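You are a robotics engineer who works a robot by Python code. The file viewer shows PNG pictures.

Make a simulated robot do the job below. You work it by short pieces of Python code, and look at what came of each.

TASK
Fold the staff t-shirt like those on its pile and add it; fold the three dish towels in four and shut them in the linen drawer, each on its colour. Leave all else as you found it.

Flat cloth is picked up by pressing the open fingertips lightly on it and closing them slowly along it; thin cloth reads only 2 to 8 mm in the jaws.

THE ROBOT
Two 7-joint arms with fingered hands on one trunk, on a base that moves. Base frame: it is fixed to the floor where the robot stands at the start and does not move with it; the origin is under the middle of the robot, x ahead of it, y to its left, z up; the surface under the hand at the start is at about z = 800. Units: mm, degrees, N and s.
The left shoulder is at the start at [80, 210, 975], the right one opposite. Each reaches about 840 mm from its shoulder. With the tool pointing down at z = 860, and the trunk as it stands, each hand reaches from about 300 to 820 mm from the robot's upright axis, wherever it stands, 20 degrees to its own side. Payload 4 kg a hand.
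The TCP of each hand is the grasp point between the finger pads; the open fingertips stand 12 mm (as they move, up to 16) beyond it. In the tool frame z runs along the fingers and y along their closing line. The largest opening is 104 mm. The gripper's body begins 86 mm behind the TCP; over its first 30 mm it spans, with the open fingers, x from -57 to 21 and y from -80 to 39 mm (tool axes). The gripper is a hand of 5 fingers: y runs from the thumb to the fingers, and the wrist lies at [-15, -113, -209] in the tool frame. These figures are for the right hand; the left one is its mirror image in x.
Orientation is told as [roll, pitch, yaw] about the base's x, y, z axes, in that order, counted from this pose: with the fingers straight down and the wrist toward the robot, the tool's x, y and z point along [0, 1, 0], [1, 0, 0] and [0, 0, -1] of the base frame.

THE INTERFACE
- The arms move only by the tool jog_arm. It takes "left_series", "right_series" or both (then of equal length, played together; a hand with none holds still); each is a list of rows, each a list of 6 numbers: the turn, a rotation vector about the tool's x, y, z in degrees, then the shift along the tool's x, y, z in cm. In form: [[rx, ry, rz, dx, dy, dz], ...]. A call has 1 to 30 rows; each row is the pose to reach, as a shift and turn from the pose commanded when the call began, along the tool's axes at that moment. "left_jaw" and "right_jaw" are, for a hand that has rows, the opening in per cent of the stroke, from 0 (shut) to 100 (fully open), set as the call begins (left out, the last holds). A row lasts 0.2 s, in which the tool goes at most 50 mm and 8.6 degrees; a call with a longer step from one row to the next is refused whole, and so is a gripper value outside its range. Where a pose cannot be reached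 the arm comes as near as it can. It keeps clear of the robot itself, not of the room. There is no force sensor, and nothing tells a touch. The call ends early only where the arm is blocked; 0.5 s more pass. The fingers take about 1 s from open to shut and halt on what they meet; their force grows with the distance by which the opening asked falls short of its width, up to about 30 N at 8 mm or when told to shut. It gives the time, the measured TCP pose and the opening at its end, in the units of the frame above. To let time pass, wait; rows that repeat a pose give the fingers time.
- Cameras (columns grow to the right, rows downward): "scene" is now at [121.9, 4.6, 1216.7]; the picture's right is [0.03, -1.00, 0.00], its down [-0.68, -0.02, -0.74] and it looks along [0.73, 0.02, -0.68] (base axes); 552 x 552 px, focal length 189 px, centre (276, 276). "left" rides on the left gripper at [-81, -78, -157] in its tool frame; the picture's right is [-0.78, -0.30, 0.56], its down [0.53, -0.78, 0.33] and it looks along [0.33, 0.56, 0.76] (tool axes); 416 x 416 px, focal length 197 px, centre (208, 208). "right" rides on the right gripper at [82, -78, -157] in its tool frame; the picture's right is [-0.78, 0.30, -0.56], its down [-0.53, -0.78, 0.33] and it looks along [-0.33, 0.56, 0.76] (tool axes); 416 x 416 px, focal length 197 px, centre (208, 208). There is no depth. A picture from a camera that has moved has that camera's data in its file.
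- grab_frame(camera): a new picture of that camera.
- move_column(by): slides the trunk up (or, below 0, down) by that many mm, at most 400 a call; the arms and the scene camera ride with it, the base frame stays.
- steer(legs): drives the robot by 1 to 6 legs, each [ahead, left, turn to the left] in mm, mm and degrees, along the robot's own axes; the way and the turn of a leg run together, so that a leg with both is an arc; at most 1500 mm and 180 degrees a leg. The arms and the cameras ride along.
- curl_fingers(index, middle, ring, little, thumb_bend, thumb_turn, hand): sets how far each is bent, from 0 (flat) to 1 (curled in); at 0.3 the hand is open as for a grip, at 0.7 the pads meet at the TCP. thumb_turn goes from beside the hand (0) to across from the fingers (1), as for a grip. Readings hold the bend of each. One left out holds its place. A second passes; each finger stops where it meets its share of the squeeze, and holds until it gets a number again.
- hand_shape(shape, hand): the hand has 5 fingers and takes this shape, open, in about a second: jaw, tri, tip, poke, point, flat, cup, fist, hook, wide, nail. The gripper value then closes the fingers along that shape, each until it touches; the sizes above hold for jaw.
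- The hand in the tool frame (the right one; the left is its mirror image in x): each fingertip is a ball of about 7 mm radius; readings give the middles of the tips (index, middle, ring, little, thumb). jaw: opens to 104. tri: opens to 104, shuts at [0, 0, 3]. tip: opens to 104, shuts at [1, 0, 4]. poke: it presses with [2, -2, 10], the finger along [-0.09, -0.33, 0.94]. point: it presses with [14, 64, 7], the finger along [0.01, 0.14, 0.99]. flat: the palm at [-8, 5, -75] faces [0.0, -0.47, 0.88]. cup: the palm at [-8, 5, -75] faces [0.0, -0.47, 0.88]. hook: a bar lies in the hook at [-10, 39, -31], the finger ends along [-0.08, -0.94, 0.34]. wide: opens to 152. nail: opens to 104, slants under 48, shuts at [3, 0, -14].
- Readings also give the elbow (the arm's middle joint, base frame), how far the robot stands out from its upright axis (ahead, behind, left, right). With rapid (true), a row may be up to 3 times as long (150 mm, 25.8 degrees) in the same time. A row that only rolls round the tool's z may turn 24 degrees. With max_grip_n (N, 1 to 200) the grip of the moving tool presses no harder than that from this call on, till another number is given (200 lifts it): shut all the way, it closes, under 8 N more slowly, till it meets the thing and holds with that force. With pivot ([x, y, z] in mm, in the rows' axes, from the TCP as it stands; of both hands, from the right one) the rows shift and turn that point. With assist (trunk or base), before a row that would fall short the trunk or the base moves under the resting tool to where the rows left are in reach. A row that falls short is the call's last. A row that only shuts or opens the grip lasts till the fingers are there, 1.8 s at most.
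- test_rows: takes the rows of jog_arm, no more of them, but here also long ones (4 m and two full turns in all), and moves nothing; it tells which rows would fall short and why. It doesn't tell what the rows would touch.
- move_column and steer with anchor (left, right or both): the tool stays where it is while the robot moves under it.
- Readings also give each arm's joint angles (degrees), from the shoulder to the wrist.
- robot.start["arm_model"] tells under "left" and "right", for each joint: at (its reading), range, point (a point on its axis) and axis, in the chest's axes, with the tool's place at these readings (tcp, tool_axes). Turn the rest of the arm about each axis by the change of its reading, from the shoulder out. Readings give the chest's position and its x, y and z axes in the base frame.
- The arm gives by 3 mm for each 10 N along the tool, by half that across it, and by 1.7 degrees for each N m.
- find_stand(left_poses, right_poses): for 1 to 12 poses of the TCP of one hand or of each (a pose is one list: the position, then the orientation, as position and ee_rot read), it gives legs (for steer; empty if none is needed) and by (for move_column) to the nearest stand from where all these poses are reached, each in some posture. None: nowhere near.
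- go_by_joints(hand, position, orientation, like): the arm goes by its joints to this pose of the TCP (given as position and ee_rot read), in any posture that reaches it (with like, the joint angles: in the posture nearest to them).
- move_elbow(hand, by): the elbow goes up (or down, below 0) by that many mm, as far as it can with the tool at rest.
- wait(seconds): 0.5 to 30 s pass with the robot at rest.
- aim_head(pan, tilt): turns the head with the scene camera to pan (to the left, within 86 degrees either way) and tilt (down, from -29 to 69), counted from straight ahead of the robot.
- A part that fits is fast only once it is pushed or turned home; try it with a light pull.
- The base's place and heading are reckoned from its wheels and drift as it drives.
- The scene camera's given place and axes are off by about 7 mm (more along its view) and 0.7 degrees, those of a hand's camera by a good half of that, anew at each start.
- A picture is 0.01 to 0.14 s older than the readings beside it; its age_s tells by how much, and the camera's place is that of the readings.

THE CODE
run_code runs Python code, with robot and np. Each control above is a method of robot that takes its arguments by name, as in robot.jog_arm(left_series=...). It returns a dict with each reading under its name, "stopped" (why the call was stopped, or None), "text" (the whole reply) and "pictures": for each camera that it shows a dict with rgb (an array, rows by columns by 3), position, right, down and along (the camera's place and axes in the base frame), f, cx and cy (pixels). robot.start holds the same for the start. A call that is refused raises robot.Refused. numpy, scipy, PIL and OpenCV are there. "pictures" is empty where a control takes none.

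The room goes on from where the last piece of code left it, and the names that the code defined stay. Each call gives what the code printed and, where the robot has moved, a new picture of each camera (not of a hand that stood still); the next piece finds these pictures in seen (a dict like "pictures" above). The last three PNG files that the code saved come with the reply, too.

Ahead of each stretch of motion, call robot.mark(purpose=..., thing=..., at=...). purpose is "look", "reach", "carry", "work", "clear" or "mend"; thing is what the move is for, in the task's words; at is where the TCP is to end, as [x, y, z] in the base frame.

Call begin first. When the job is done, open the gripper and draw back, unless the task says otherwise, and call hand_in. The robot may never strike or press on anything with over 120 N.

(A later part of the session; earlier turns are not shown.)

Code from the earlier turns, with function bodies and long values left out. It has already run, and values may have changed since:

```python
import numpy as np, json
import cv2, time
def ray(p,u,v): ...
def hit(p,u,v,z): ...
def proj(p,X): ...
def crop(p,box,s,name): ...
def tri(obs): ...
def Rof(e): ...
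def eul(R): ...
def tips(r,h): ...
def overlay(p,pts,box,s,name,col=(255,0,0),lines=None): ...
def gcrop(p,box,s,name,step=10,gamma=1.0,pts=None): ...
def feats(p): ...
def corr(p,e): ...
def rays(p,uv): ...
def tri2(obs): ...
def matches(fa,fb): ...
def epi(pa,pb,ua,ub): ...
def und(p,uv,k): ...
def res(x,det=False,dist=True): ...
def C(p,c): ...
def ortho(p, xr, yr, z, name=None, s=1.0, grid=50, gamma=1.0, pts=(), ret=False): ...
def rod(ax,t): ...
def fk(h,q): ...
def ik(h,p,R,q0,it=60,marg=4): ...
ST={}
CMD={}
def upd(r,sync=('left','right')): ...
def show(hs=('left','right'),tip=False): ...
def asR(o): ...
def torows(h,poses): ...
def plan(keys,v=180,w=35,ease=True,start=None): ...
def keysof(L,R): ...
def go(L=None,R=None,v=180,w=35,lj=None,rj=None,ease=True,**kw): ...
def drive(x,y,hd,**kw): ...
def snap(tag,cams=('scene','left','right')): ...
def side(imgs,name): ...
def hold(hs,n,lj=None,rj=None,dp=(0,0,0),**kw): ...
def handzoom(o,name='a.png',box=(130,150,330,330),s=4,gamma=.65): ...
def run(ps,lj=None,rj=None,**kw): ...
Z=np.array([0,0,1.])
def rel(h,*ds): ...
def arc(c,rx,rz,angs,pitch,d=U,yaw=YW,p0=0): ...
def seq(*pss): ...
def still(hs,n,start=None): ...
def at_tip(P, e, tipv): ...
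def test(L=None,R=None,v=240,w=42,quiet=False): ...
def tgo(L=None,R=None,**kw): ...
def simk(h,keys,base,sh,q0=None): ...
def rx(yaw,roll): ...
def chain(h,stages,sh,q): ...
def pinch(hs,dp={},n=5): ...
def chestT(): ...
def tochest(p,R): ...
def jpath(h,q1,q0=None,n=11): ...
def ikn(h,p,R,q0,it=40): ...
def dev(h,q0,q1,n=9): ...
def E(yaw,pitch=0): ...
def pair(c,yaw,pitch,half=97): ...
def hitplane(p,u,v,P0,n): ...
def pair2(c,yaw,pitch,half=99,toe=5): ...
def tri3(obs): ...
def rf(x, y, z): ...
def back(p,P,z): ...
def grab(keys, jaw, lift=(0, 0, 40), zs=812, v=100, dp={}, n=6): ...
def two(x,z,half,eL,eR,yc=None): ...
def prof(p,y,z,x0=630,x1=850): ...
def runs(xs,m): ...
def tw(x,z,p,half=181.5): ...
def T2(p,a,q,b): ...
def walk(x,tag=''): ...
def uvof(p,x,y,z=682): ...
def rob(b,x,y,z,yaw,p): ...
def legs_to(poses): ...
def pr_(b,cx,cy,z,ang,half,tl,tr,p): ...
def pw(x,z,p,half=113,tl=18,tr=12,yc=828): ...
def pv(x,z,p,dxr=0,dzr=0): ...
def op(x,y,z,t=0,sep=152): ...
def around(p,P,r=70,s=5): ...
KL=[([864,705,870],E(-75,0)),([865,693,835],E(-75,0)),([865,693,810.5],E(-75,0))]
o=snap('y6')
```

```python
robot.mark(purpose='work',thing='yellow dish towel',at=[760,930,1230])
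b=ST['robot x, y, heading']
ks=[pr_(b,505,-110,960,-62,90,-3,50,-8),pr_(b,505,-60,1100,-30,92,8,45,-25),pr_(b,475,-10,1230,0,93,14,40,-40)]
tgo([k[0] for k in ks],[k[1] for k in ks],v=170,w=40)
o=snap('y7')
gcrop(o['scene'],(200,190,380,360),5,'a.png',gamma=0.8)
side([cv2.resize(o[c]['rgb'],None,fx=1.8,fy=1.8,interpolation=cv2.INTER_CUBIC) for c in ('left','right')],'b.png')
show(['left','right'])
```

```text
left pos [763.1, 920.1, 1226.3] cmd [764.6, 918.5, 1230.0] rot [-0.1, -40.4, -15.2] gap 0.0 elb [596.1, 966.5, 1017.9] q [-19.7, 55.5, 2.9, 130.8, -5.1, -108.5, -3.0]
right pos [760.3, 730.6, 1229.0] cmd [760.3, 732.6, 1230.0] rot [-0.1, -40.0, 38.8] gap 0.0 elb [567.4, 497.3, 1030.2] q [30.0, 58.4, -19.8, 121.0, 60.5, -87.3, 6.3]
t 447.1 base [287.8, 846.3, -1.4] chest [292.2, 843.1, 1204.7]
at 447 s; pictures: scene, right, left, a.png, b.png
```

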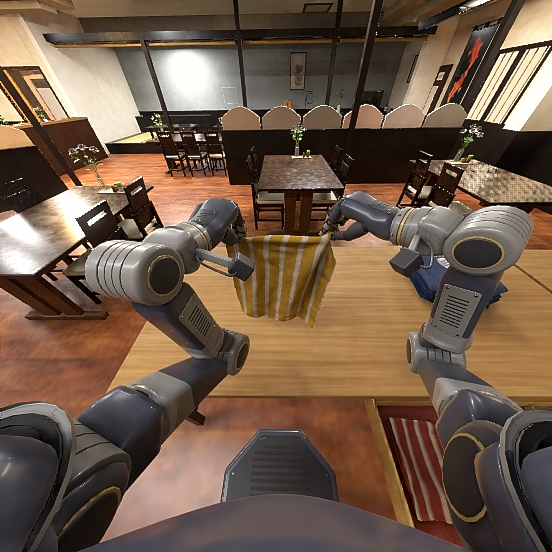

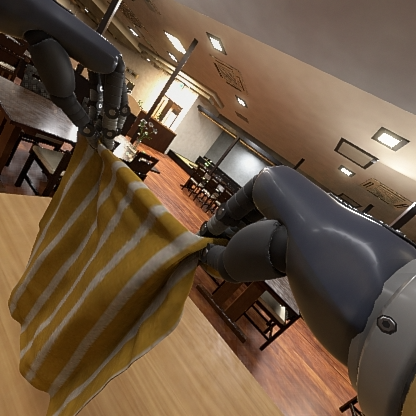

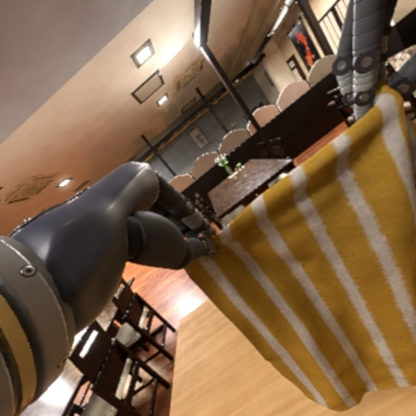

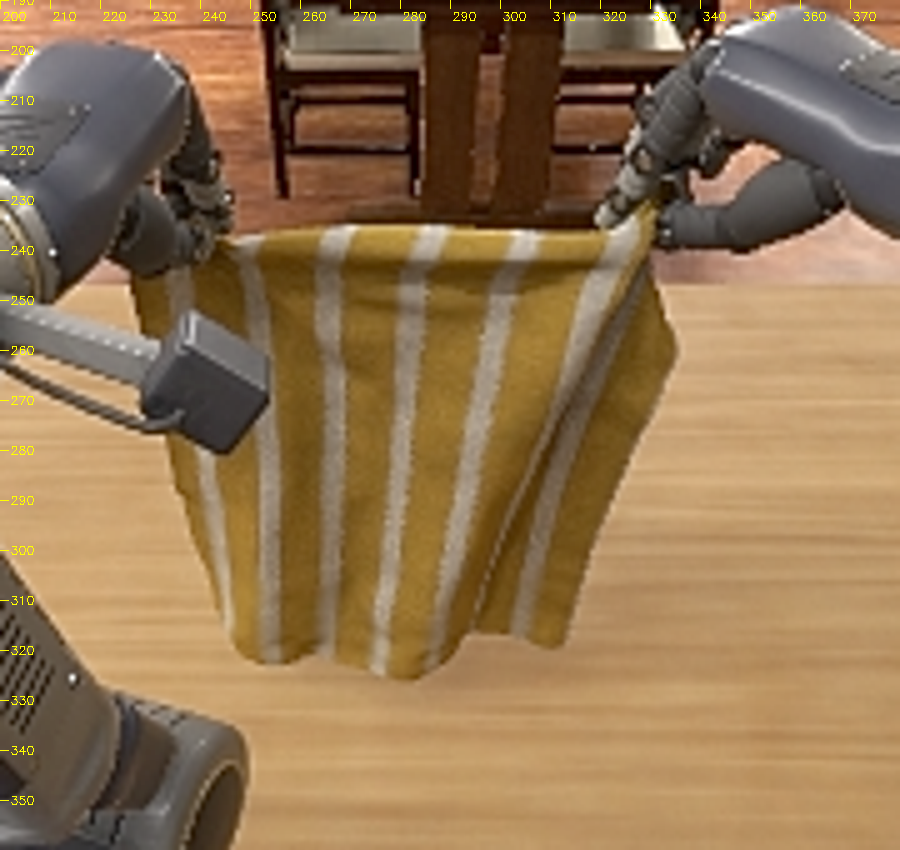

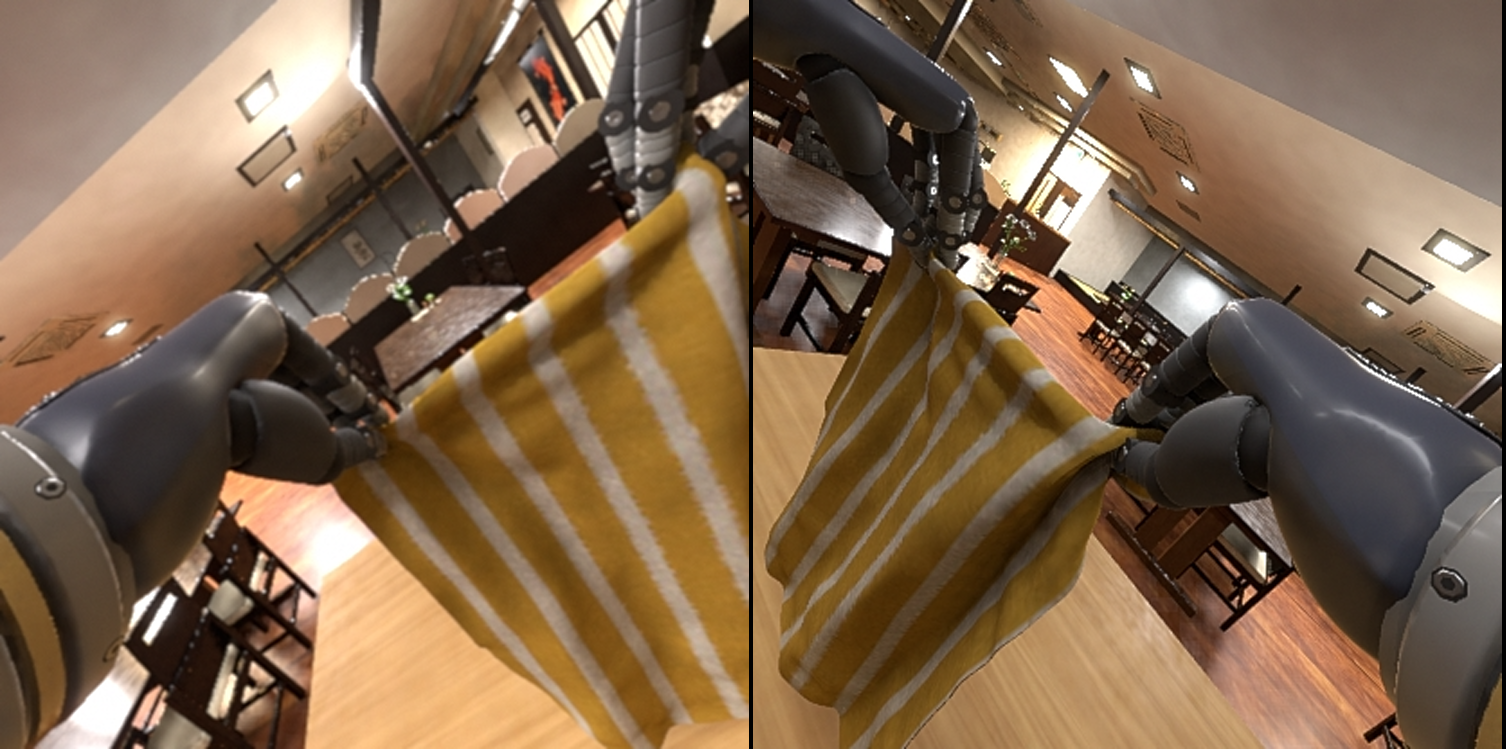

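```python
robot.mark(purpose='work',thing='yellow dish towel',at=[1090,925,828])
def py(x,z,p,half=94,tl=15,tr=36,yc=832): return (np.array([x,yc+half,z]),E(-tl,p)),(np.array([x,yc-half,z]),E(tr,p))
ks=[py(724,1190,-38),py(732,1162,-36),py(840,1078,-30),py(960,962,-26,tr=32),py(1055,868,-26,tr=28),py(1092,830,-26,tr=26)]
KL=[k[0] for k in ks];KR=[k[1] for k in ks]
if test(KL,KR):
    go(KL,KR,v=[90,80,150,160,140,70],w=30)
    show(['left','right'])
    o=snap('y8'); handzoom(o,'b.png')
    ortho(o['scene'],(650,1200),(600,1100),803,'a.png',s=1.6)
```

```text
14 rows: right hand would fall short: row 14 (row 14: joint 4 at its end (1 is at the shoulder); short by 5.0 mm and 0.0 degrees; the last pose is in reach with the trunk moved by -50.0 mm; with assist the robot looks for a place from which the rows are in reach)
at 448 s; pictures: scene
```

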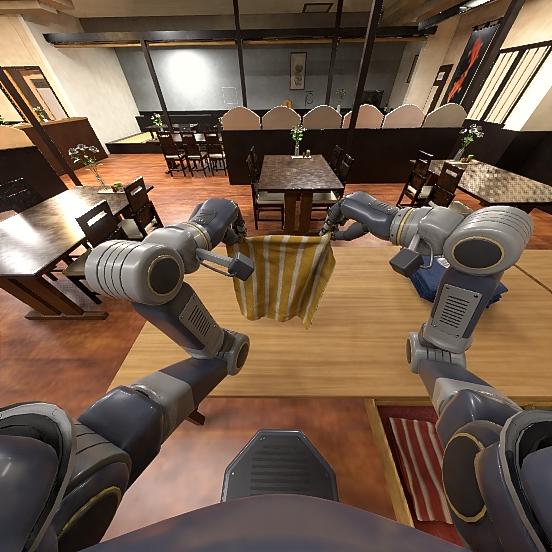

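```python
ks=[py(722,1190,-38),py(728,1162,-36),py(836,1078,-30),py(956,962,-26,tr=32),py(1050,868,-26,tr=26),py(1084,832,-27,tr=22)]
KL=[k[0] for k in ks];KR=[k[1] for k in ks]
if test(KL,KR):
    go(KL,KR,v=[90,80,150,160,140,70],w=30)
    show(['left','right'])
    o=snap('y8'); handzoom(o,'b.png')
    ortho(o['scene'],(650,1200),(600,1100),803,'a.png',s=1.6)
```

```text
14 rows: every row is in reach
left pos [1085.7, 926.4, 833.4] cmd [1084.0, 926.0, 832.0] rot [0.3, -26.9, -15.0] gap 0.0 elb [599.0, 1020.9, 1006.0] q [-6.1, 52.5, 3.6, 27.3, 23.8, -17.7, -29.7]
right pos [1083.7, 734.8, 830.6] cmd [1084.0, 738.0, 832.0] rot [-0.2, -27.0, 22.2] gap 0.0 elb [610.3, 620.4, 1035.6] q [-0.4, 59.4, -21.2, 15.0, 76.2, -18.9, -64.1]
t 456.7 base [287.8, 846.3, -1.3] chest [294.8, 844.3, 1204.3]
at 457 s; pictures: scene, right, left, b.png, a.png
```

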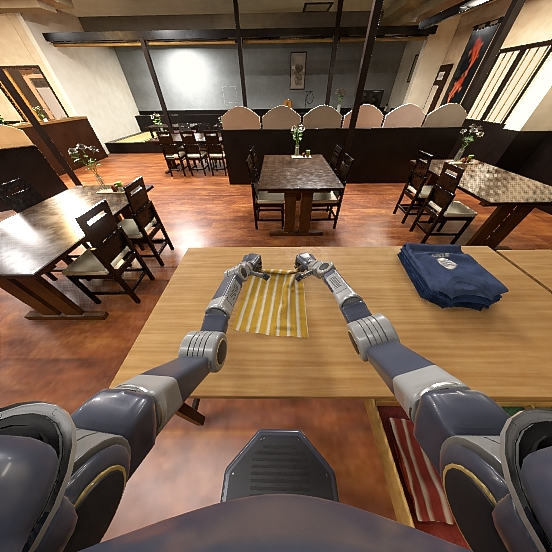

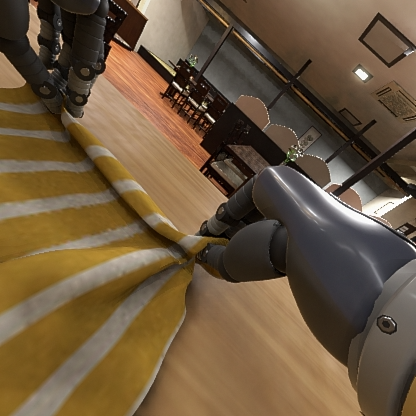

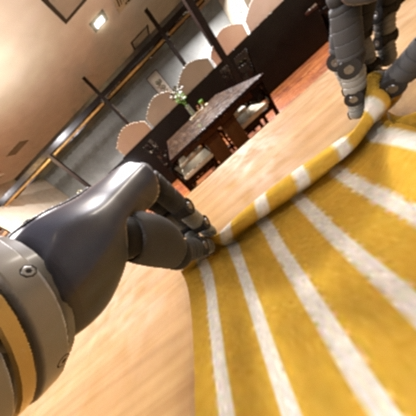

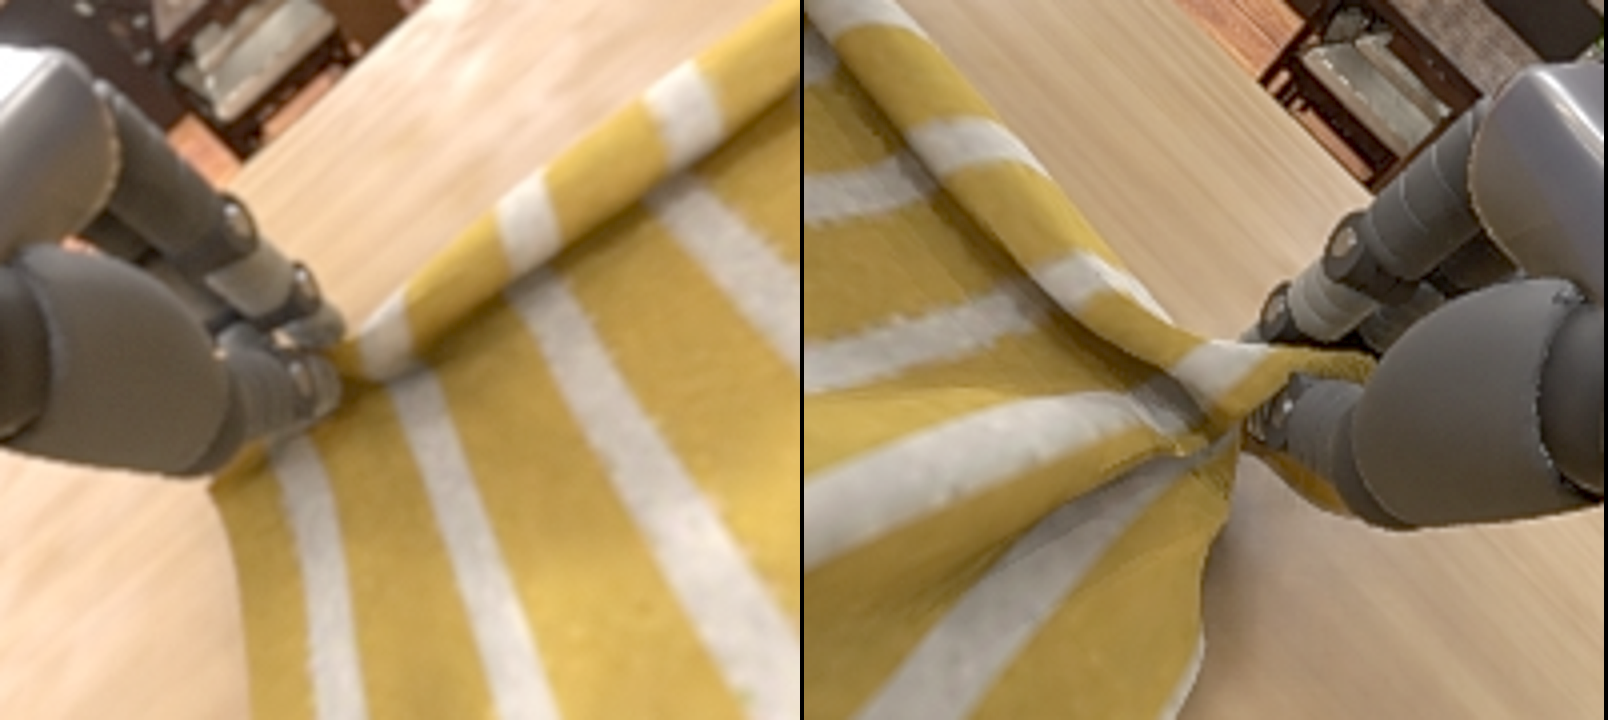

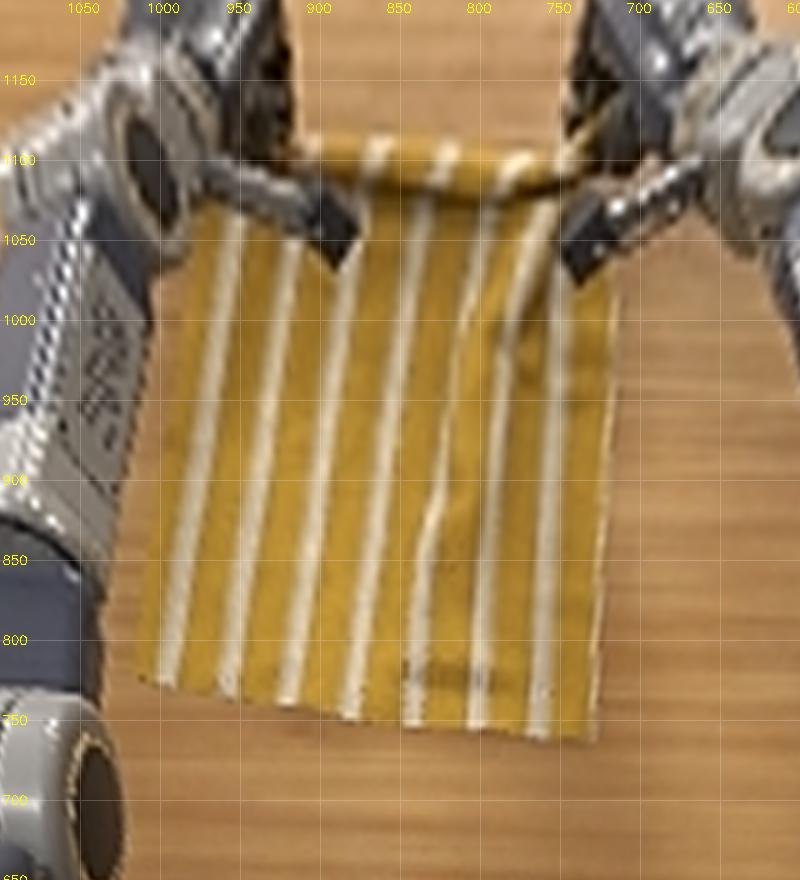

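```python
ks=[py(1074,839,-26,tr=22),py(1062,833,-22,tr=22),py(1052,825,-15,tr=22)]
go([k[0] for k in ks],[k[1] for k in ks],v=60,w=25)
robot.mark(purpose='clear',thing='yellow dish towel',at=[980,965,905])
hold(('left','right'),3,lj=58,rj=58,dp=(0,0,8))
tgo([([1048,932,875],E(-14,-12)),([985,965,908],E(-10,-5))],[([1048,735,875],E(18,-12)),([965,740,908],E(0,-5))],v=[90,130],w=30)
show(['left','right'])
o=snap('y9')
side([ortho(o[c],(700,1180),(670,1050),803,s=1.4) for c in ('scene','left','right')],'a.png')
```

```text
left pos [985.3, 963.4, 909.7] cmd [985.0, 965.0, 908.0] rot [0.1, -5.2, -10.1] gap 60.1 elb [578.6, 1021.3, 987.5] q [-6.9, 47.3, 4.6, 63.3, 0.6, -68.2, -6.1]
right pos [962.0, 739.6, 911.4] cmd [965.0, 740.0, 908.0] rot [0.1, -5.1, -0.1] gap 60.4 elb [586.7, 569.5, 1014.6] q [10.4, 53.3, -45.5, 66.4, 14.7, -69.5, 32.0]
t 465.4 base [287.8, 846.3, -1.4] chest [294.7, 844.3, 1204.5]
at 465 s; pictures: scene, right, left, a.png
```

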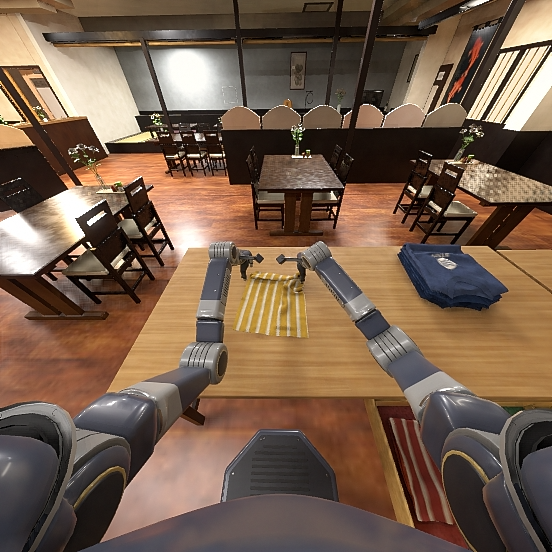

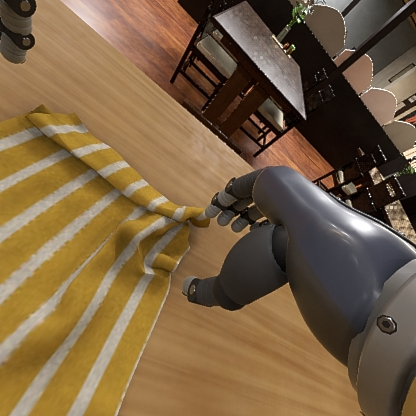

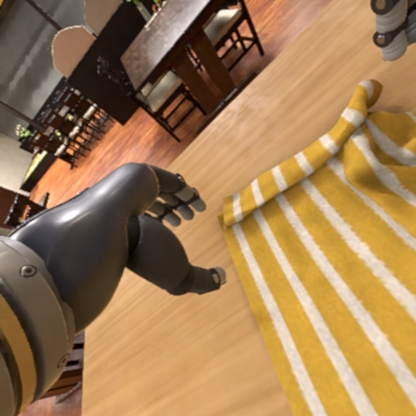

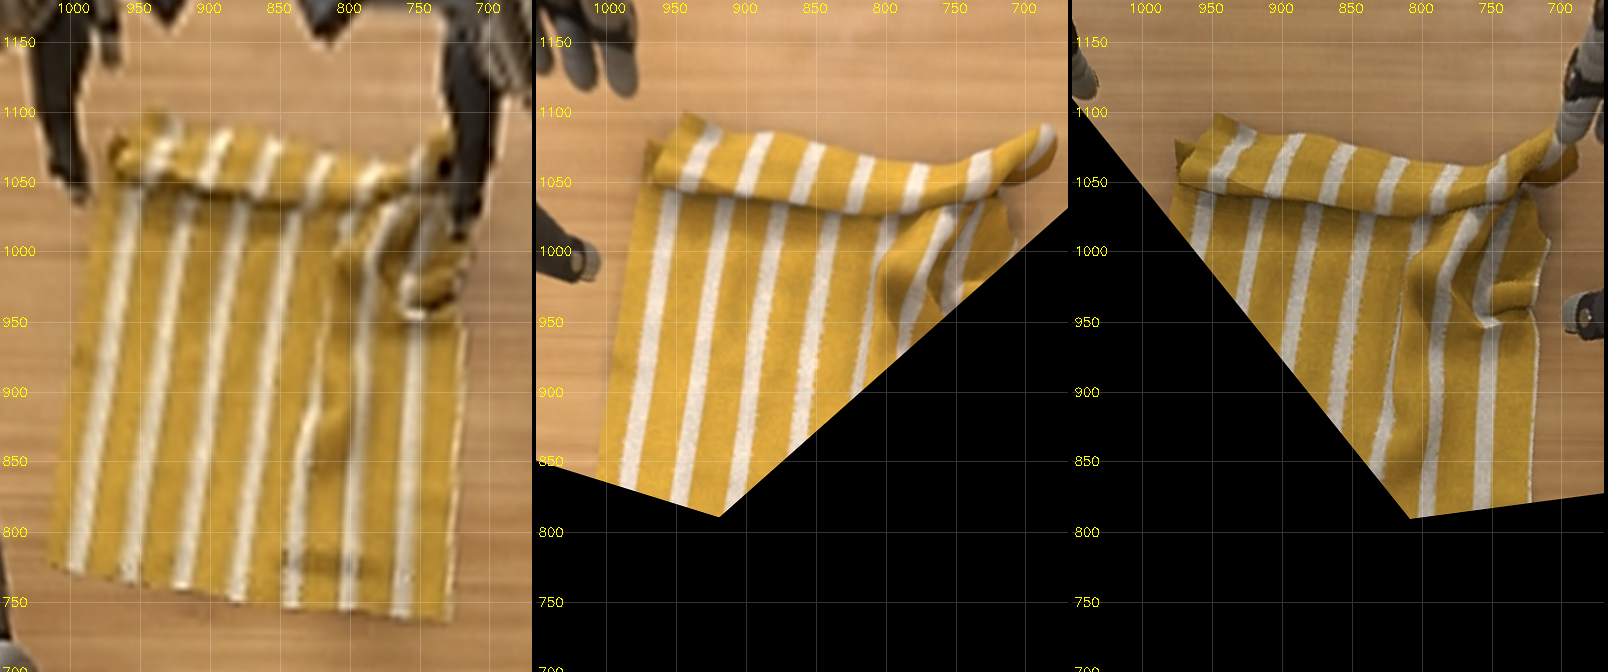

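```python
robot.mark(purpose='reach',thing='yellow dish towel',at=[975,962,810])
grab({'left':((975,961),E(-11,0)),'right':((943,744),E(0,0))},48,lift={'left':(0,6,55),'right':(0,-8,55)},zs=810,v=110,n=7)
o=snap('y10'); handzoom(o,'b.png')
```

```text
left down [975.0, 961.3, 813.3]
right down [942.4, 743.2, 811.9]
left shut [975.5, 961.7, 813.8] [-6.1, 5.2, 4.8] [10.9, 8.4, 3.9] [0.3, -12.6, 4.3]
right shut [941.8, 743.1, 813.6] [5.3, 1.7, 3.8] [-10.8, 5.7, 4.6] [0.5, -14.3, 3.9]
left up [975.8, 967.6, 864.9] [-6.1, 5.2, 4.8] [14.9, 3.9, 5.0] [-0.3, -8.4, 4.0]
right up [942.0, 733.7, 864.9] [7.7, 3.0, 3.9] [-12.0, 5.3, 4.3] [0.3, -11.5, 3.2]
at 471 s; pictures: scene, right, left, b.png
```

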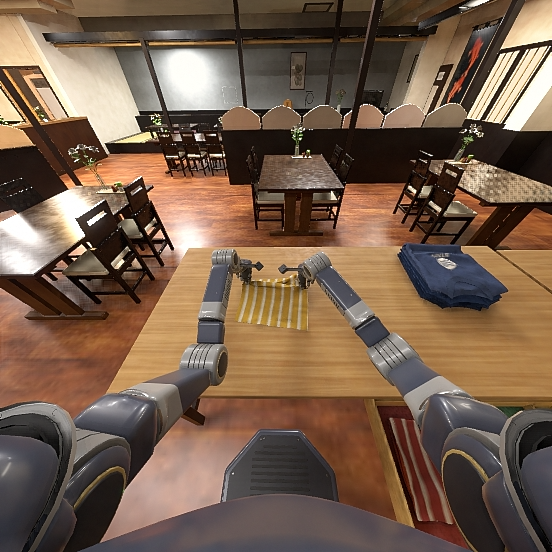

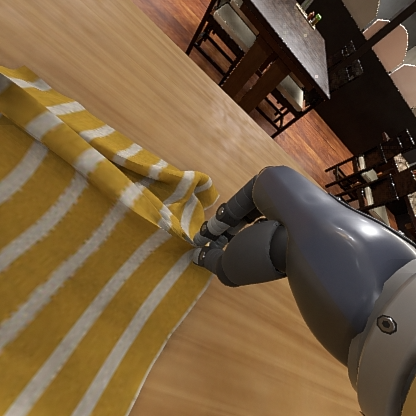

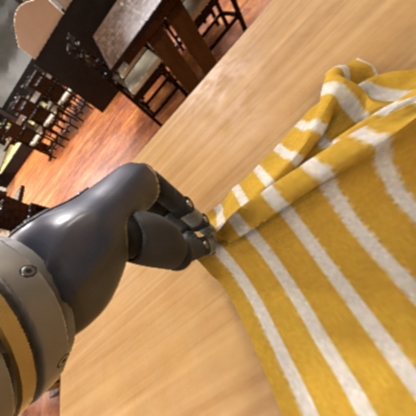

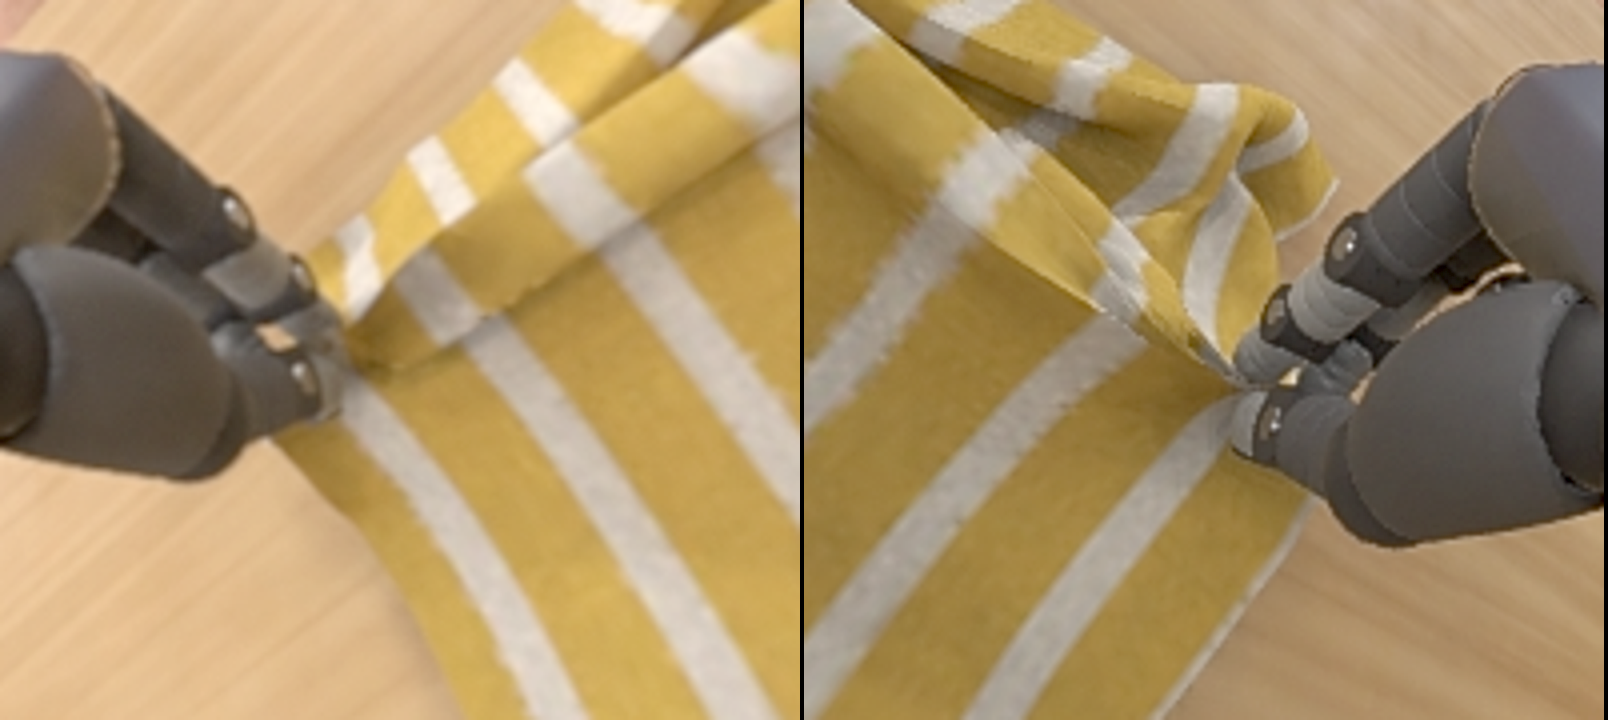

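```python
robot.mark(purpose='work',thing='yellow dish towel',at=[945,965,1045])
tgo([([955,966,950],E(-7,-8)),([945,965,1045],E(-4,-20))],[([938,730,950],E(2,-8)),([940,728,1045],E(3,-20))],v=130,w=30)
show(['left','right'])
o=snap('y11')
gcrop(o['scene'],(205,225,335,325),7,'a.png',gamma=0.8)
side([cv2.resize(o[c]['rgb'],None,fx=1.8,fy=1.8,interpolation=cv2.INTER_CUBIC) for c in ('left','right')],'b.png')
```

```text
left pos [946.3, 963.0, 1045.5] cmd [945.0, 965.0, 1045.0] rot [0.2, -20.2, -4.3] gap 0.0 elb [567.5, 1006.8, 976.9] q [-10.6, 45.0, 4.7, 90.3, -5.9, -77.9, 0.8]
right pos [938.6, 726.6, 1045.5] cmd [940.0, 728.0, 1045.0] rot [-0.2, -19.9, 3.3] gap 0.1 elb [582.6, 542.2, 1019.7] q [17.1, 54.7, -43.5, 88.8, 13.2, -76.2, 29.3]
t 473.4 base [287.8, 846.3, -1.3] chest [292.5, 843.4, 1204.0]
at 474 s; pictures: scene, right, left, a.png, b.png
```

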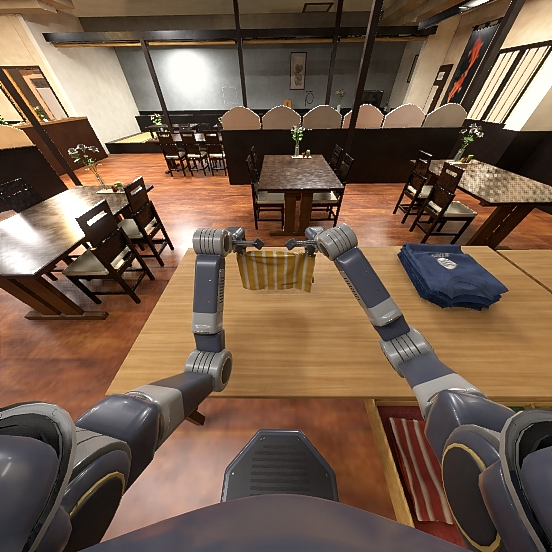

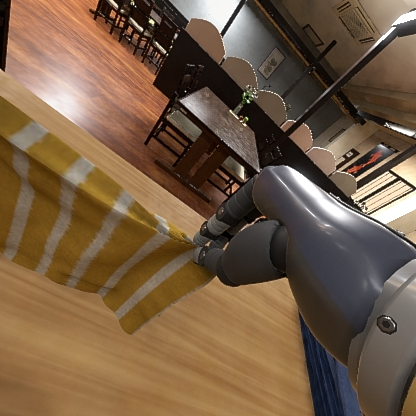

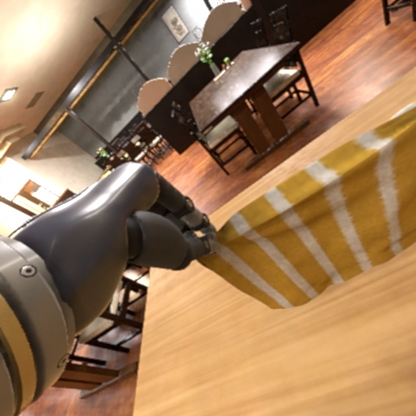

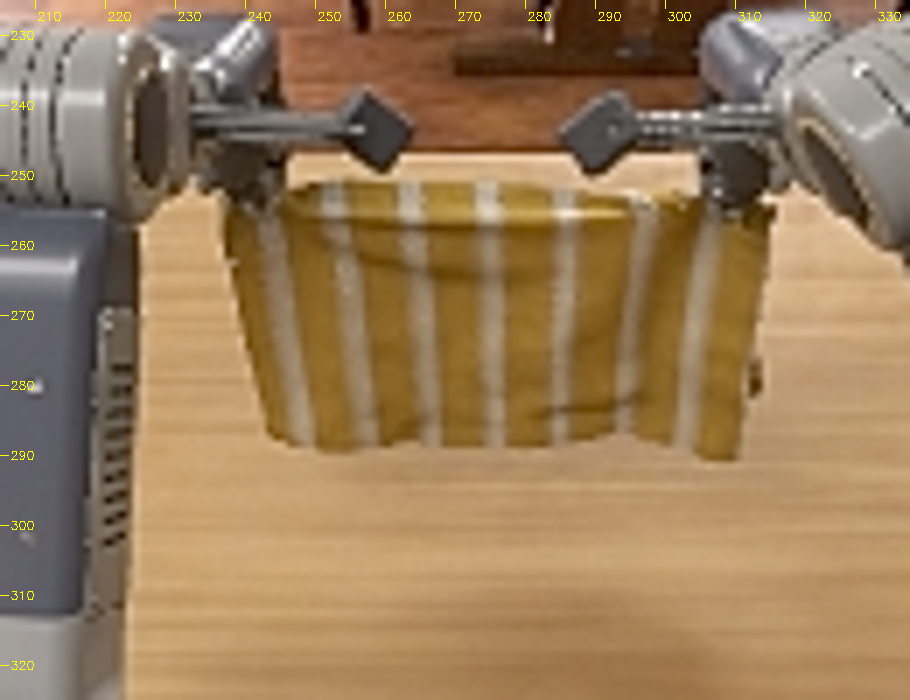

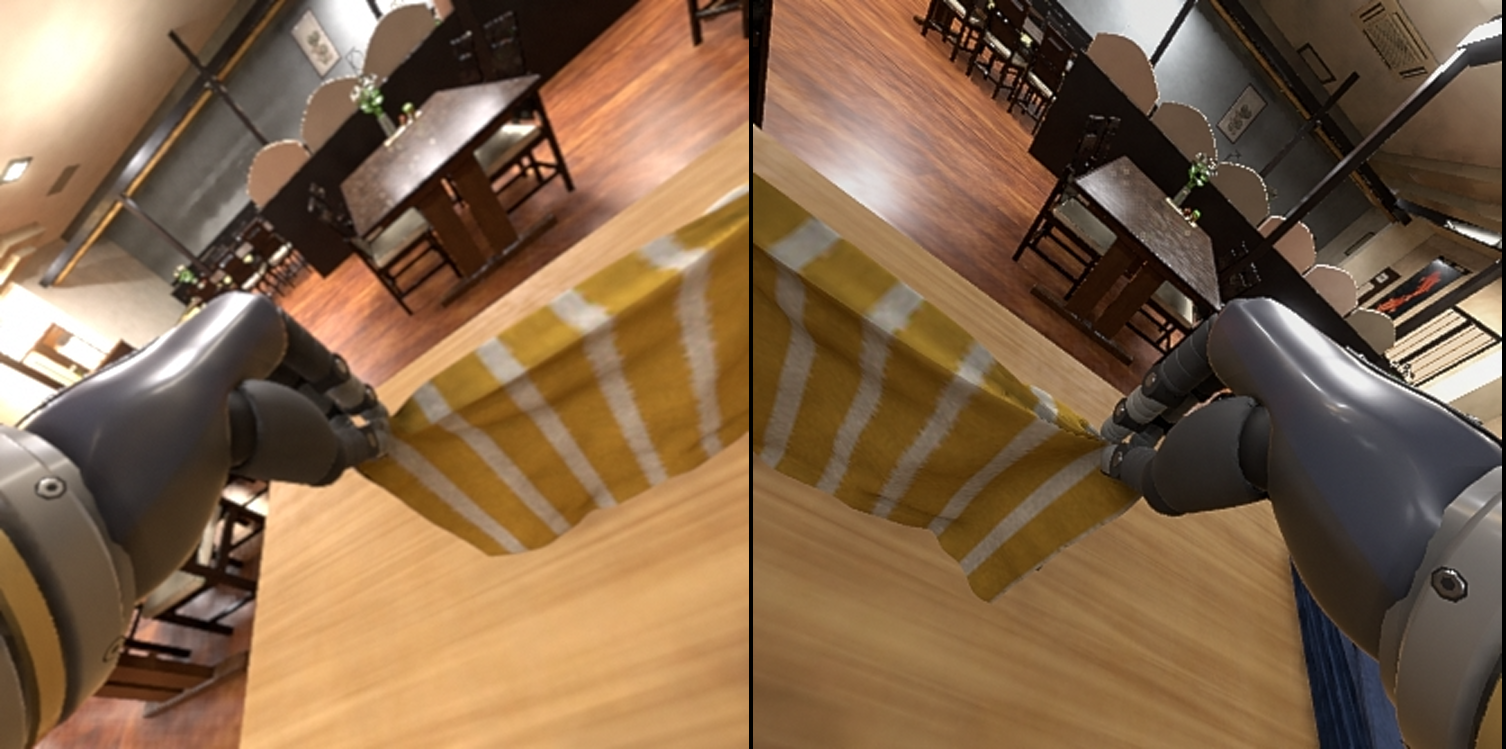

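```python
robot.mark(purpose='work',thing='yellow dish towel',at=[745,962,823])
def pv(x,z,p): return ([x+3,964,z],E(-2,p)),([x-2,727,z],E(2,p))
ks=[pv(960,1010,-22),pv(950,982,-24),pv(855,906,-28),pv(775,843,-30),pv(742,823,-30)]
tgo([k[0] for k in ks],[k[1] for k in ks],v=[100,80,120,110,60],w=30)
show(['left','right'])
o=snap('y12'); handzoom(o,'b.png')
ortho(o['scene'],(650,1050),(620,1080),804,'a.png',s=2)
```

```text
left pos [746.8, 964.0, 822.6] cmd [745.0, 964.0, 823.0] rot [0.0, -30.1, -2.1] gap 0.0 elb [257.9, 1082.7, 929.3] q [-13.7, -20.1, -4.2, 109.7, -36.8, -28.0, 38.9]
right pos [737.9, 726.2, 822.7] cmd [740.0, 727.0, 823.0] rot [-0.1, -30.0, 2.1] gap 0.1 elb [234.4, 701.0, 942.3] q [31.0, -26.2, -36.3, 109.1, -13.9, -20.5, -1.4]
t 477.8 base [287.8, 846.3, -1.4] chest [290.6, 844.0, 1203.6]
at 478 s; pictures: scene, right, left, b.png, a.png
```

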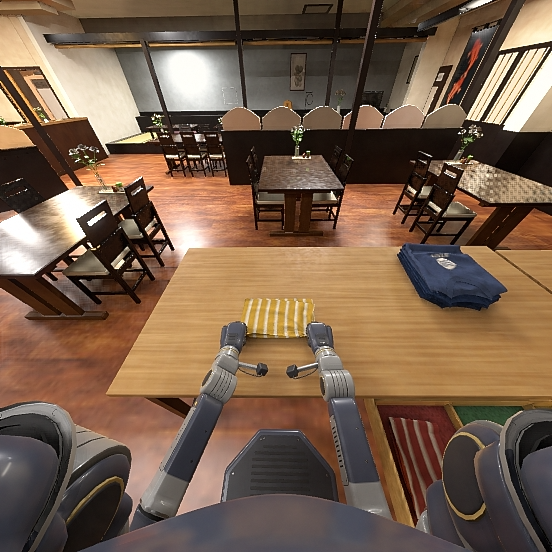

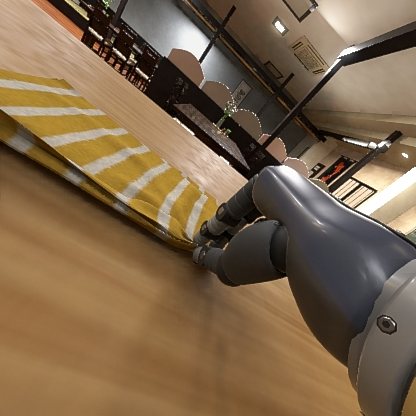

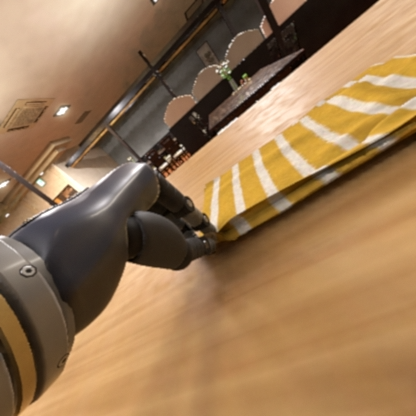

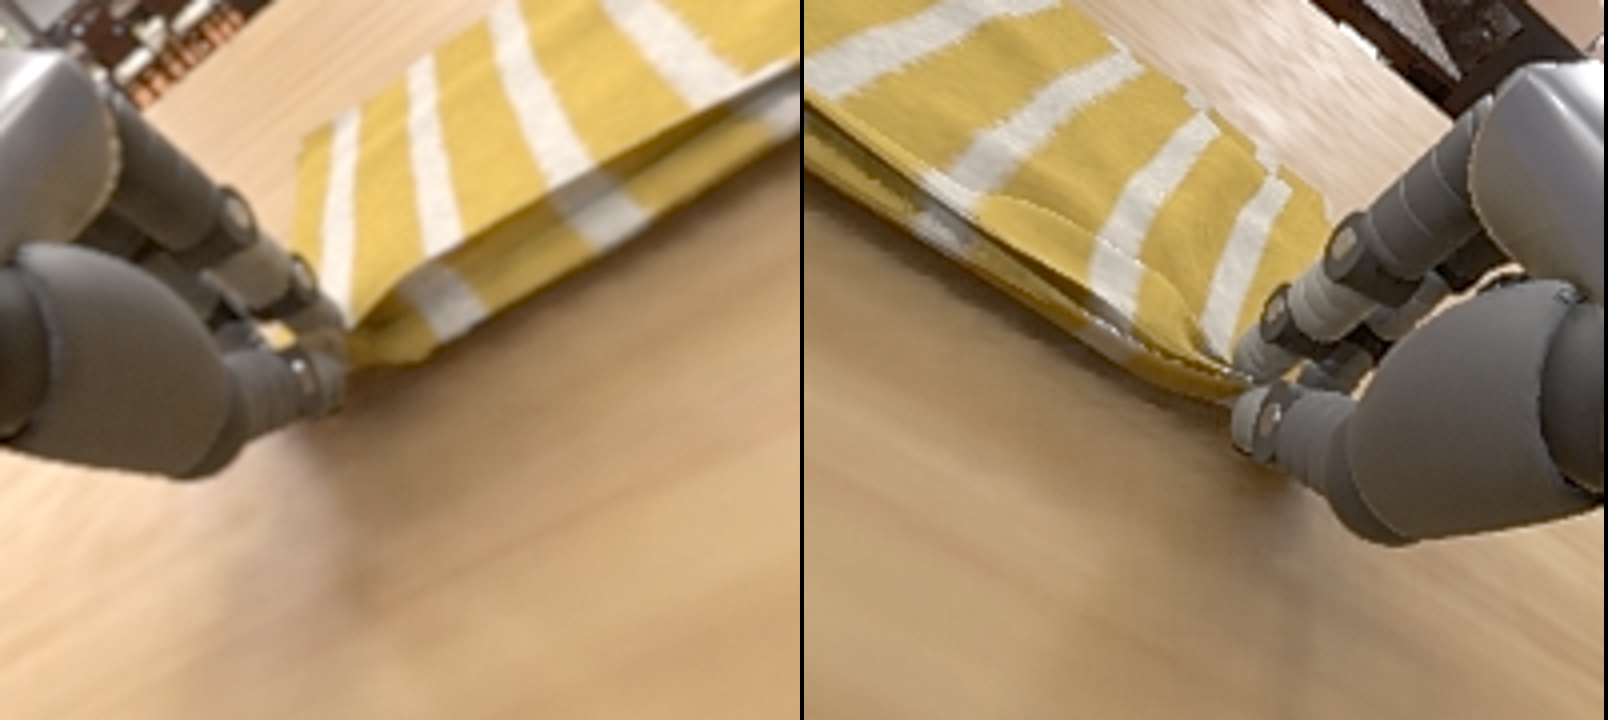

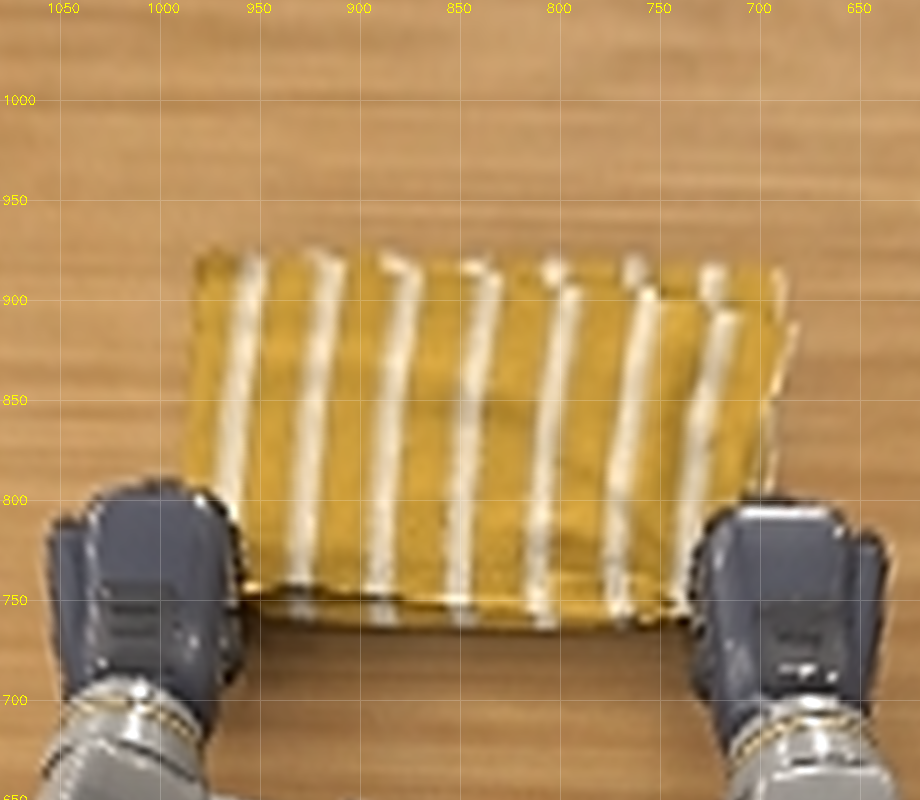

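```python
pl,pr=CMD['left'][0].copy(),CMD['right'][0].copy()
KL=[(pl+[-10,3,45],E(-7,-15)),([790,960,910],E(-45,-5)),([865,905,900],E(-80,0))]
KR=[(pr+[-8,-3,45],E(8,-15)),([740,745,910],E(48,-5)),([745,790,900],E(82,0))]
robot.mark(purpose='clear',thing='yellow dish towel',at=[735,966,870])
go([(pl+[-3,0,9],E(-2,-18))],[(pr+[-3,0,9],E(2,-18))],v=20,w=20,lj=50,rj=50)
robot.mark(purpose='reach',thing='yellow dish towel',at=[865,905,900])
tgo(KL,KR,v=160,w=55)
show(['left','right'])
o=snap('y13')
side([ortho(o[c],(680,980),(660,1020),805,s=1.5) for c in ('scene','left','right')],'a.png')
side([cv2.resize(o[c]['rgb'],None,fx=1.9,fy=1.9,interpolation=cv2.INTER_CUBIC) for c in ('left','right')],'b.png')
```

```text
left pos [864.9, 904.8, 898.7] cmd [865.0, 905.0, 900.0] rot [-0.2, 0.1, -80.3] gap 52.2 elb [580.5, 1024.1, 987.8] q [-5.9, 48.0, 7.0, 62.5, 31.3, -99.8, -69.5]
right pos [745.0, 789.9, 900.5] cmd [745.0, 790.0, 900.0] rot [-0.1, -0.3, 82.0] gap 52.2 elb [516.2, 541.0, 959.6] q [24.1, 38.4, -46.3, 91.7, 59.2, -92.3, -46.0]
t 481.9 base [287.8, 846.3, -1.3] chest [291.7, 843.6, 1204.0]
at 482 s; pictures: scene, right, left, a.png, b.png
```

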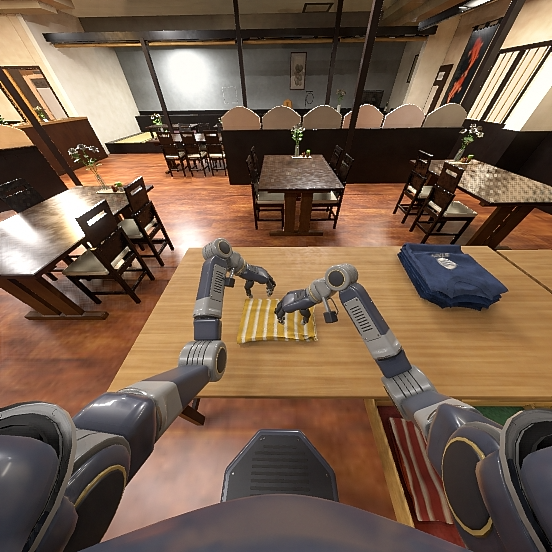

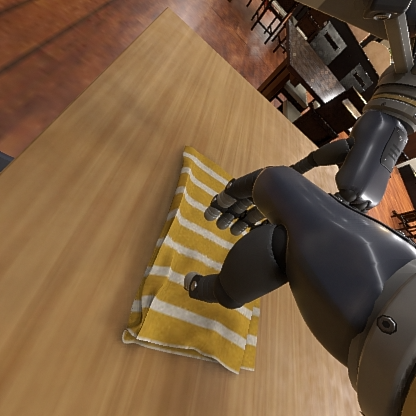

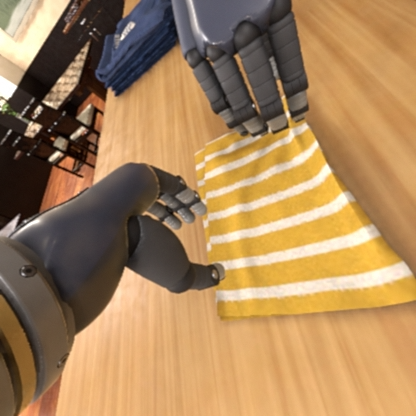

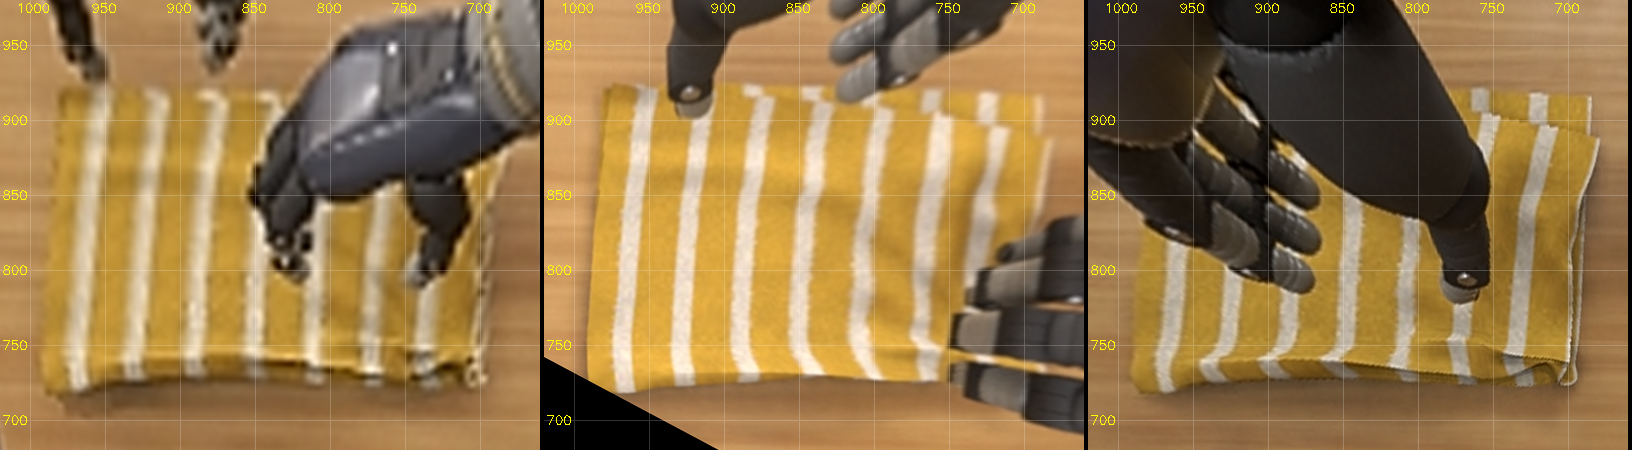

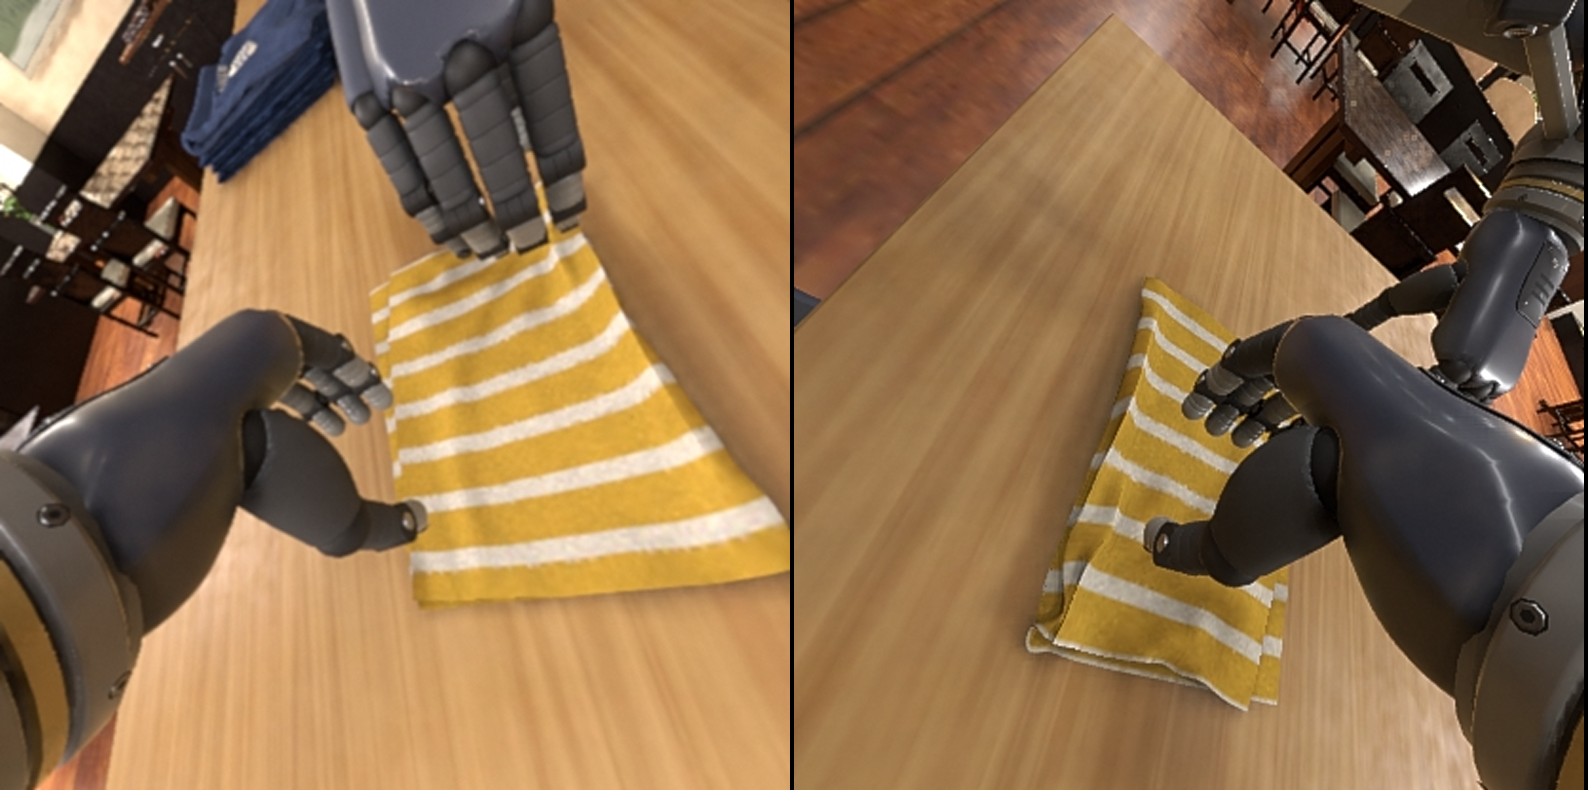

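```python
robot.mark(purpose='reach',thing='yellow dish towel',at=[889,833,811])
grab({'left':((890,833),E(-93,0)),'right':((752,842),E(87,0))},50,lift=(0,0,60),zs=810.5,v=110,n=6)
o=snap('y14')
side([cv2.resize(o[c]['rgb'],None,fx=1.9,fy=1.9,interpolation=cv2.INTER_CUBIC) for c in ('left','right')],'b.png')
```

```text
left down [889.3, 832.7, 812.3]
right down [750.6, 841.0, 812.1]
left shut [890.4, 831.2, 814.2] [-5.9, 9.9, 4.2] [10.8, 10.3, 3.7] [-0.2, -15.1, 3.0]
right shut [750.1, 840.8, 814.8] [6.2, 12.0, 3.6] [-11.0, 12.2, 4.1] [-0.7, -17.4, 2.8]
left up [890.4, 831.7, 870.1] [-6.0, 4.1, 5.2] [8.1, 4.9, 3.6] [-1.0, -9.6, 4.5]
right up [752.8, 839.4, 870.1] [7.7, 4.1, 3.7] [-13.2, 2.7, 2.5] [-0.2, -9.7, 2.8]
at 487 s; pictures: scene, right, left, b.png
```

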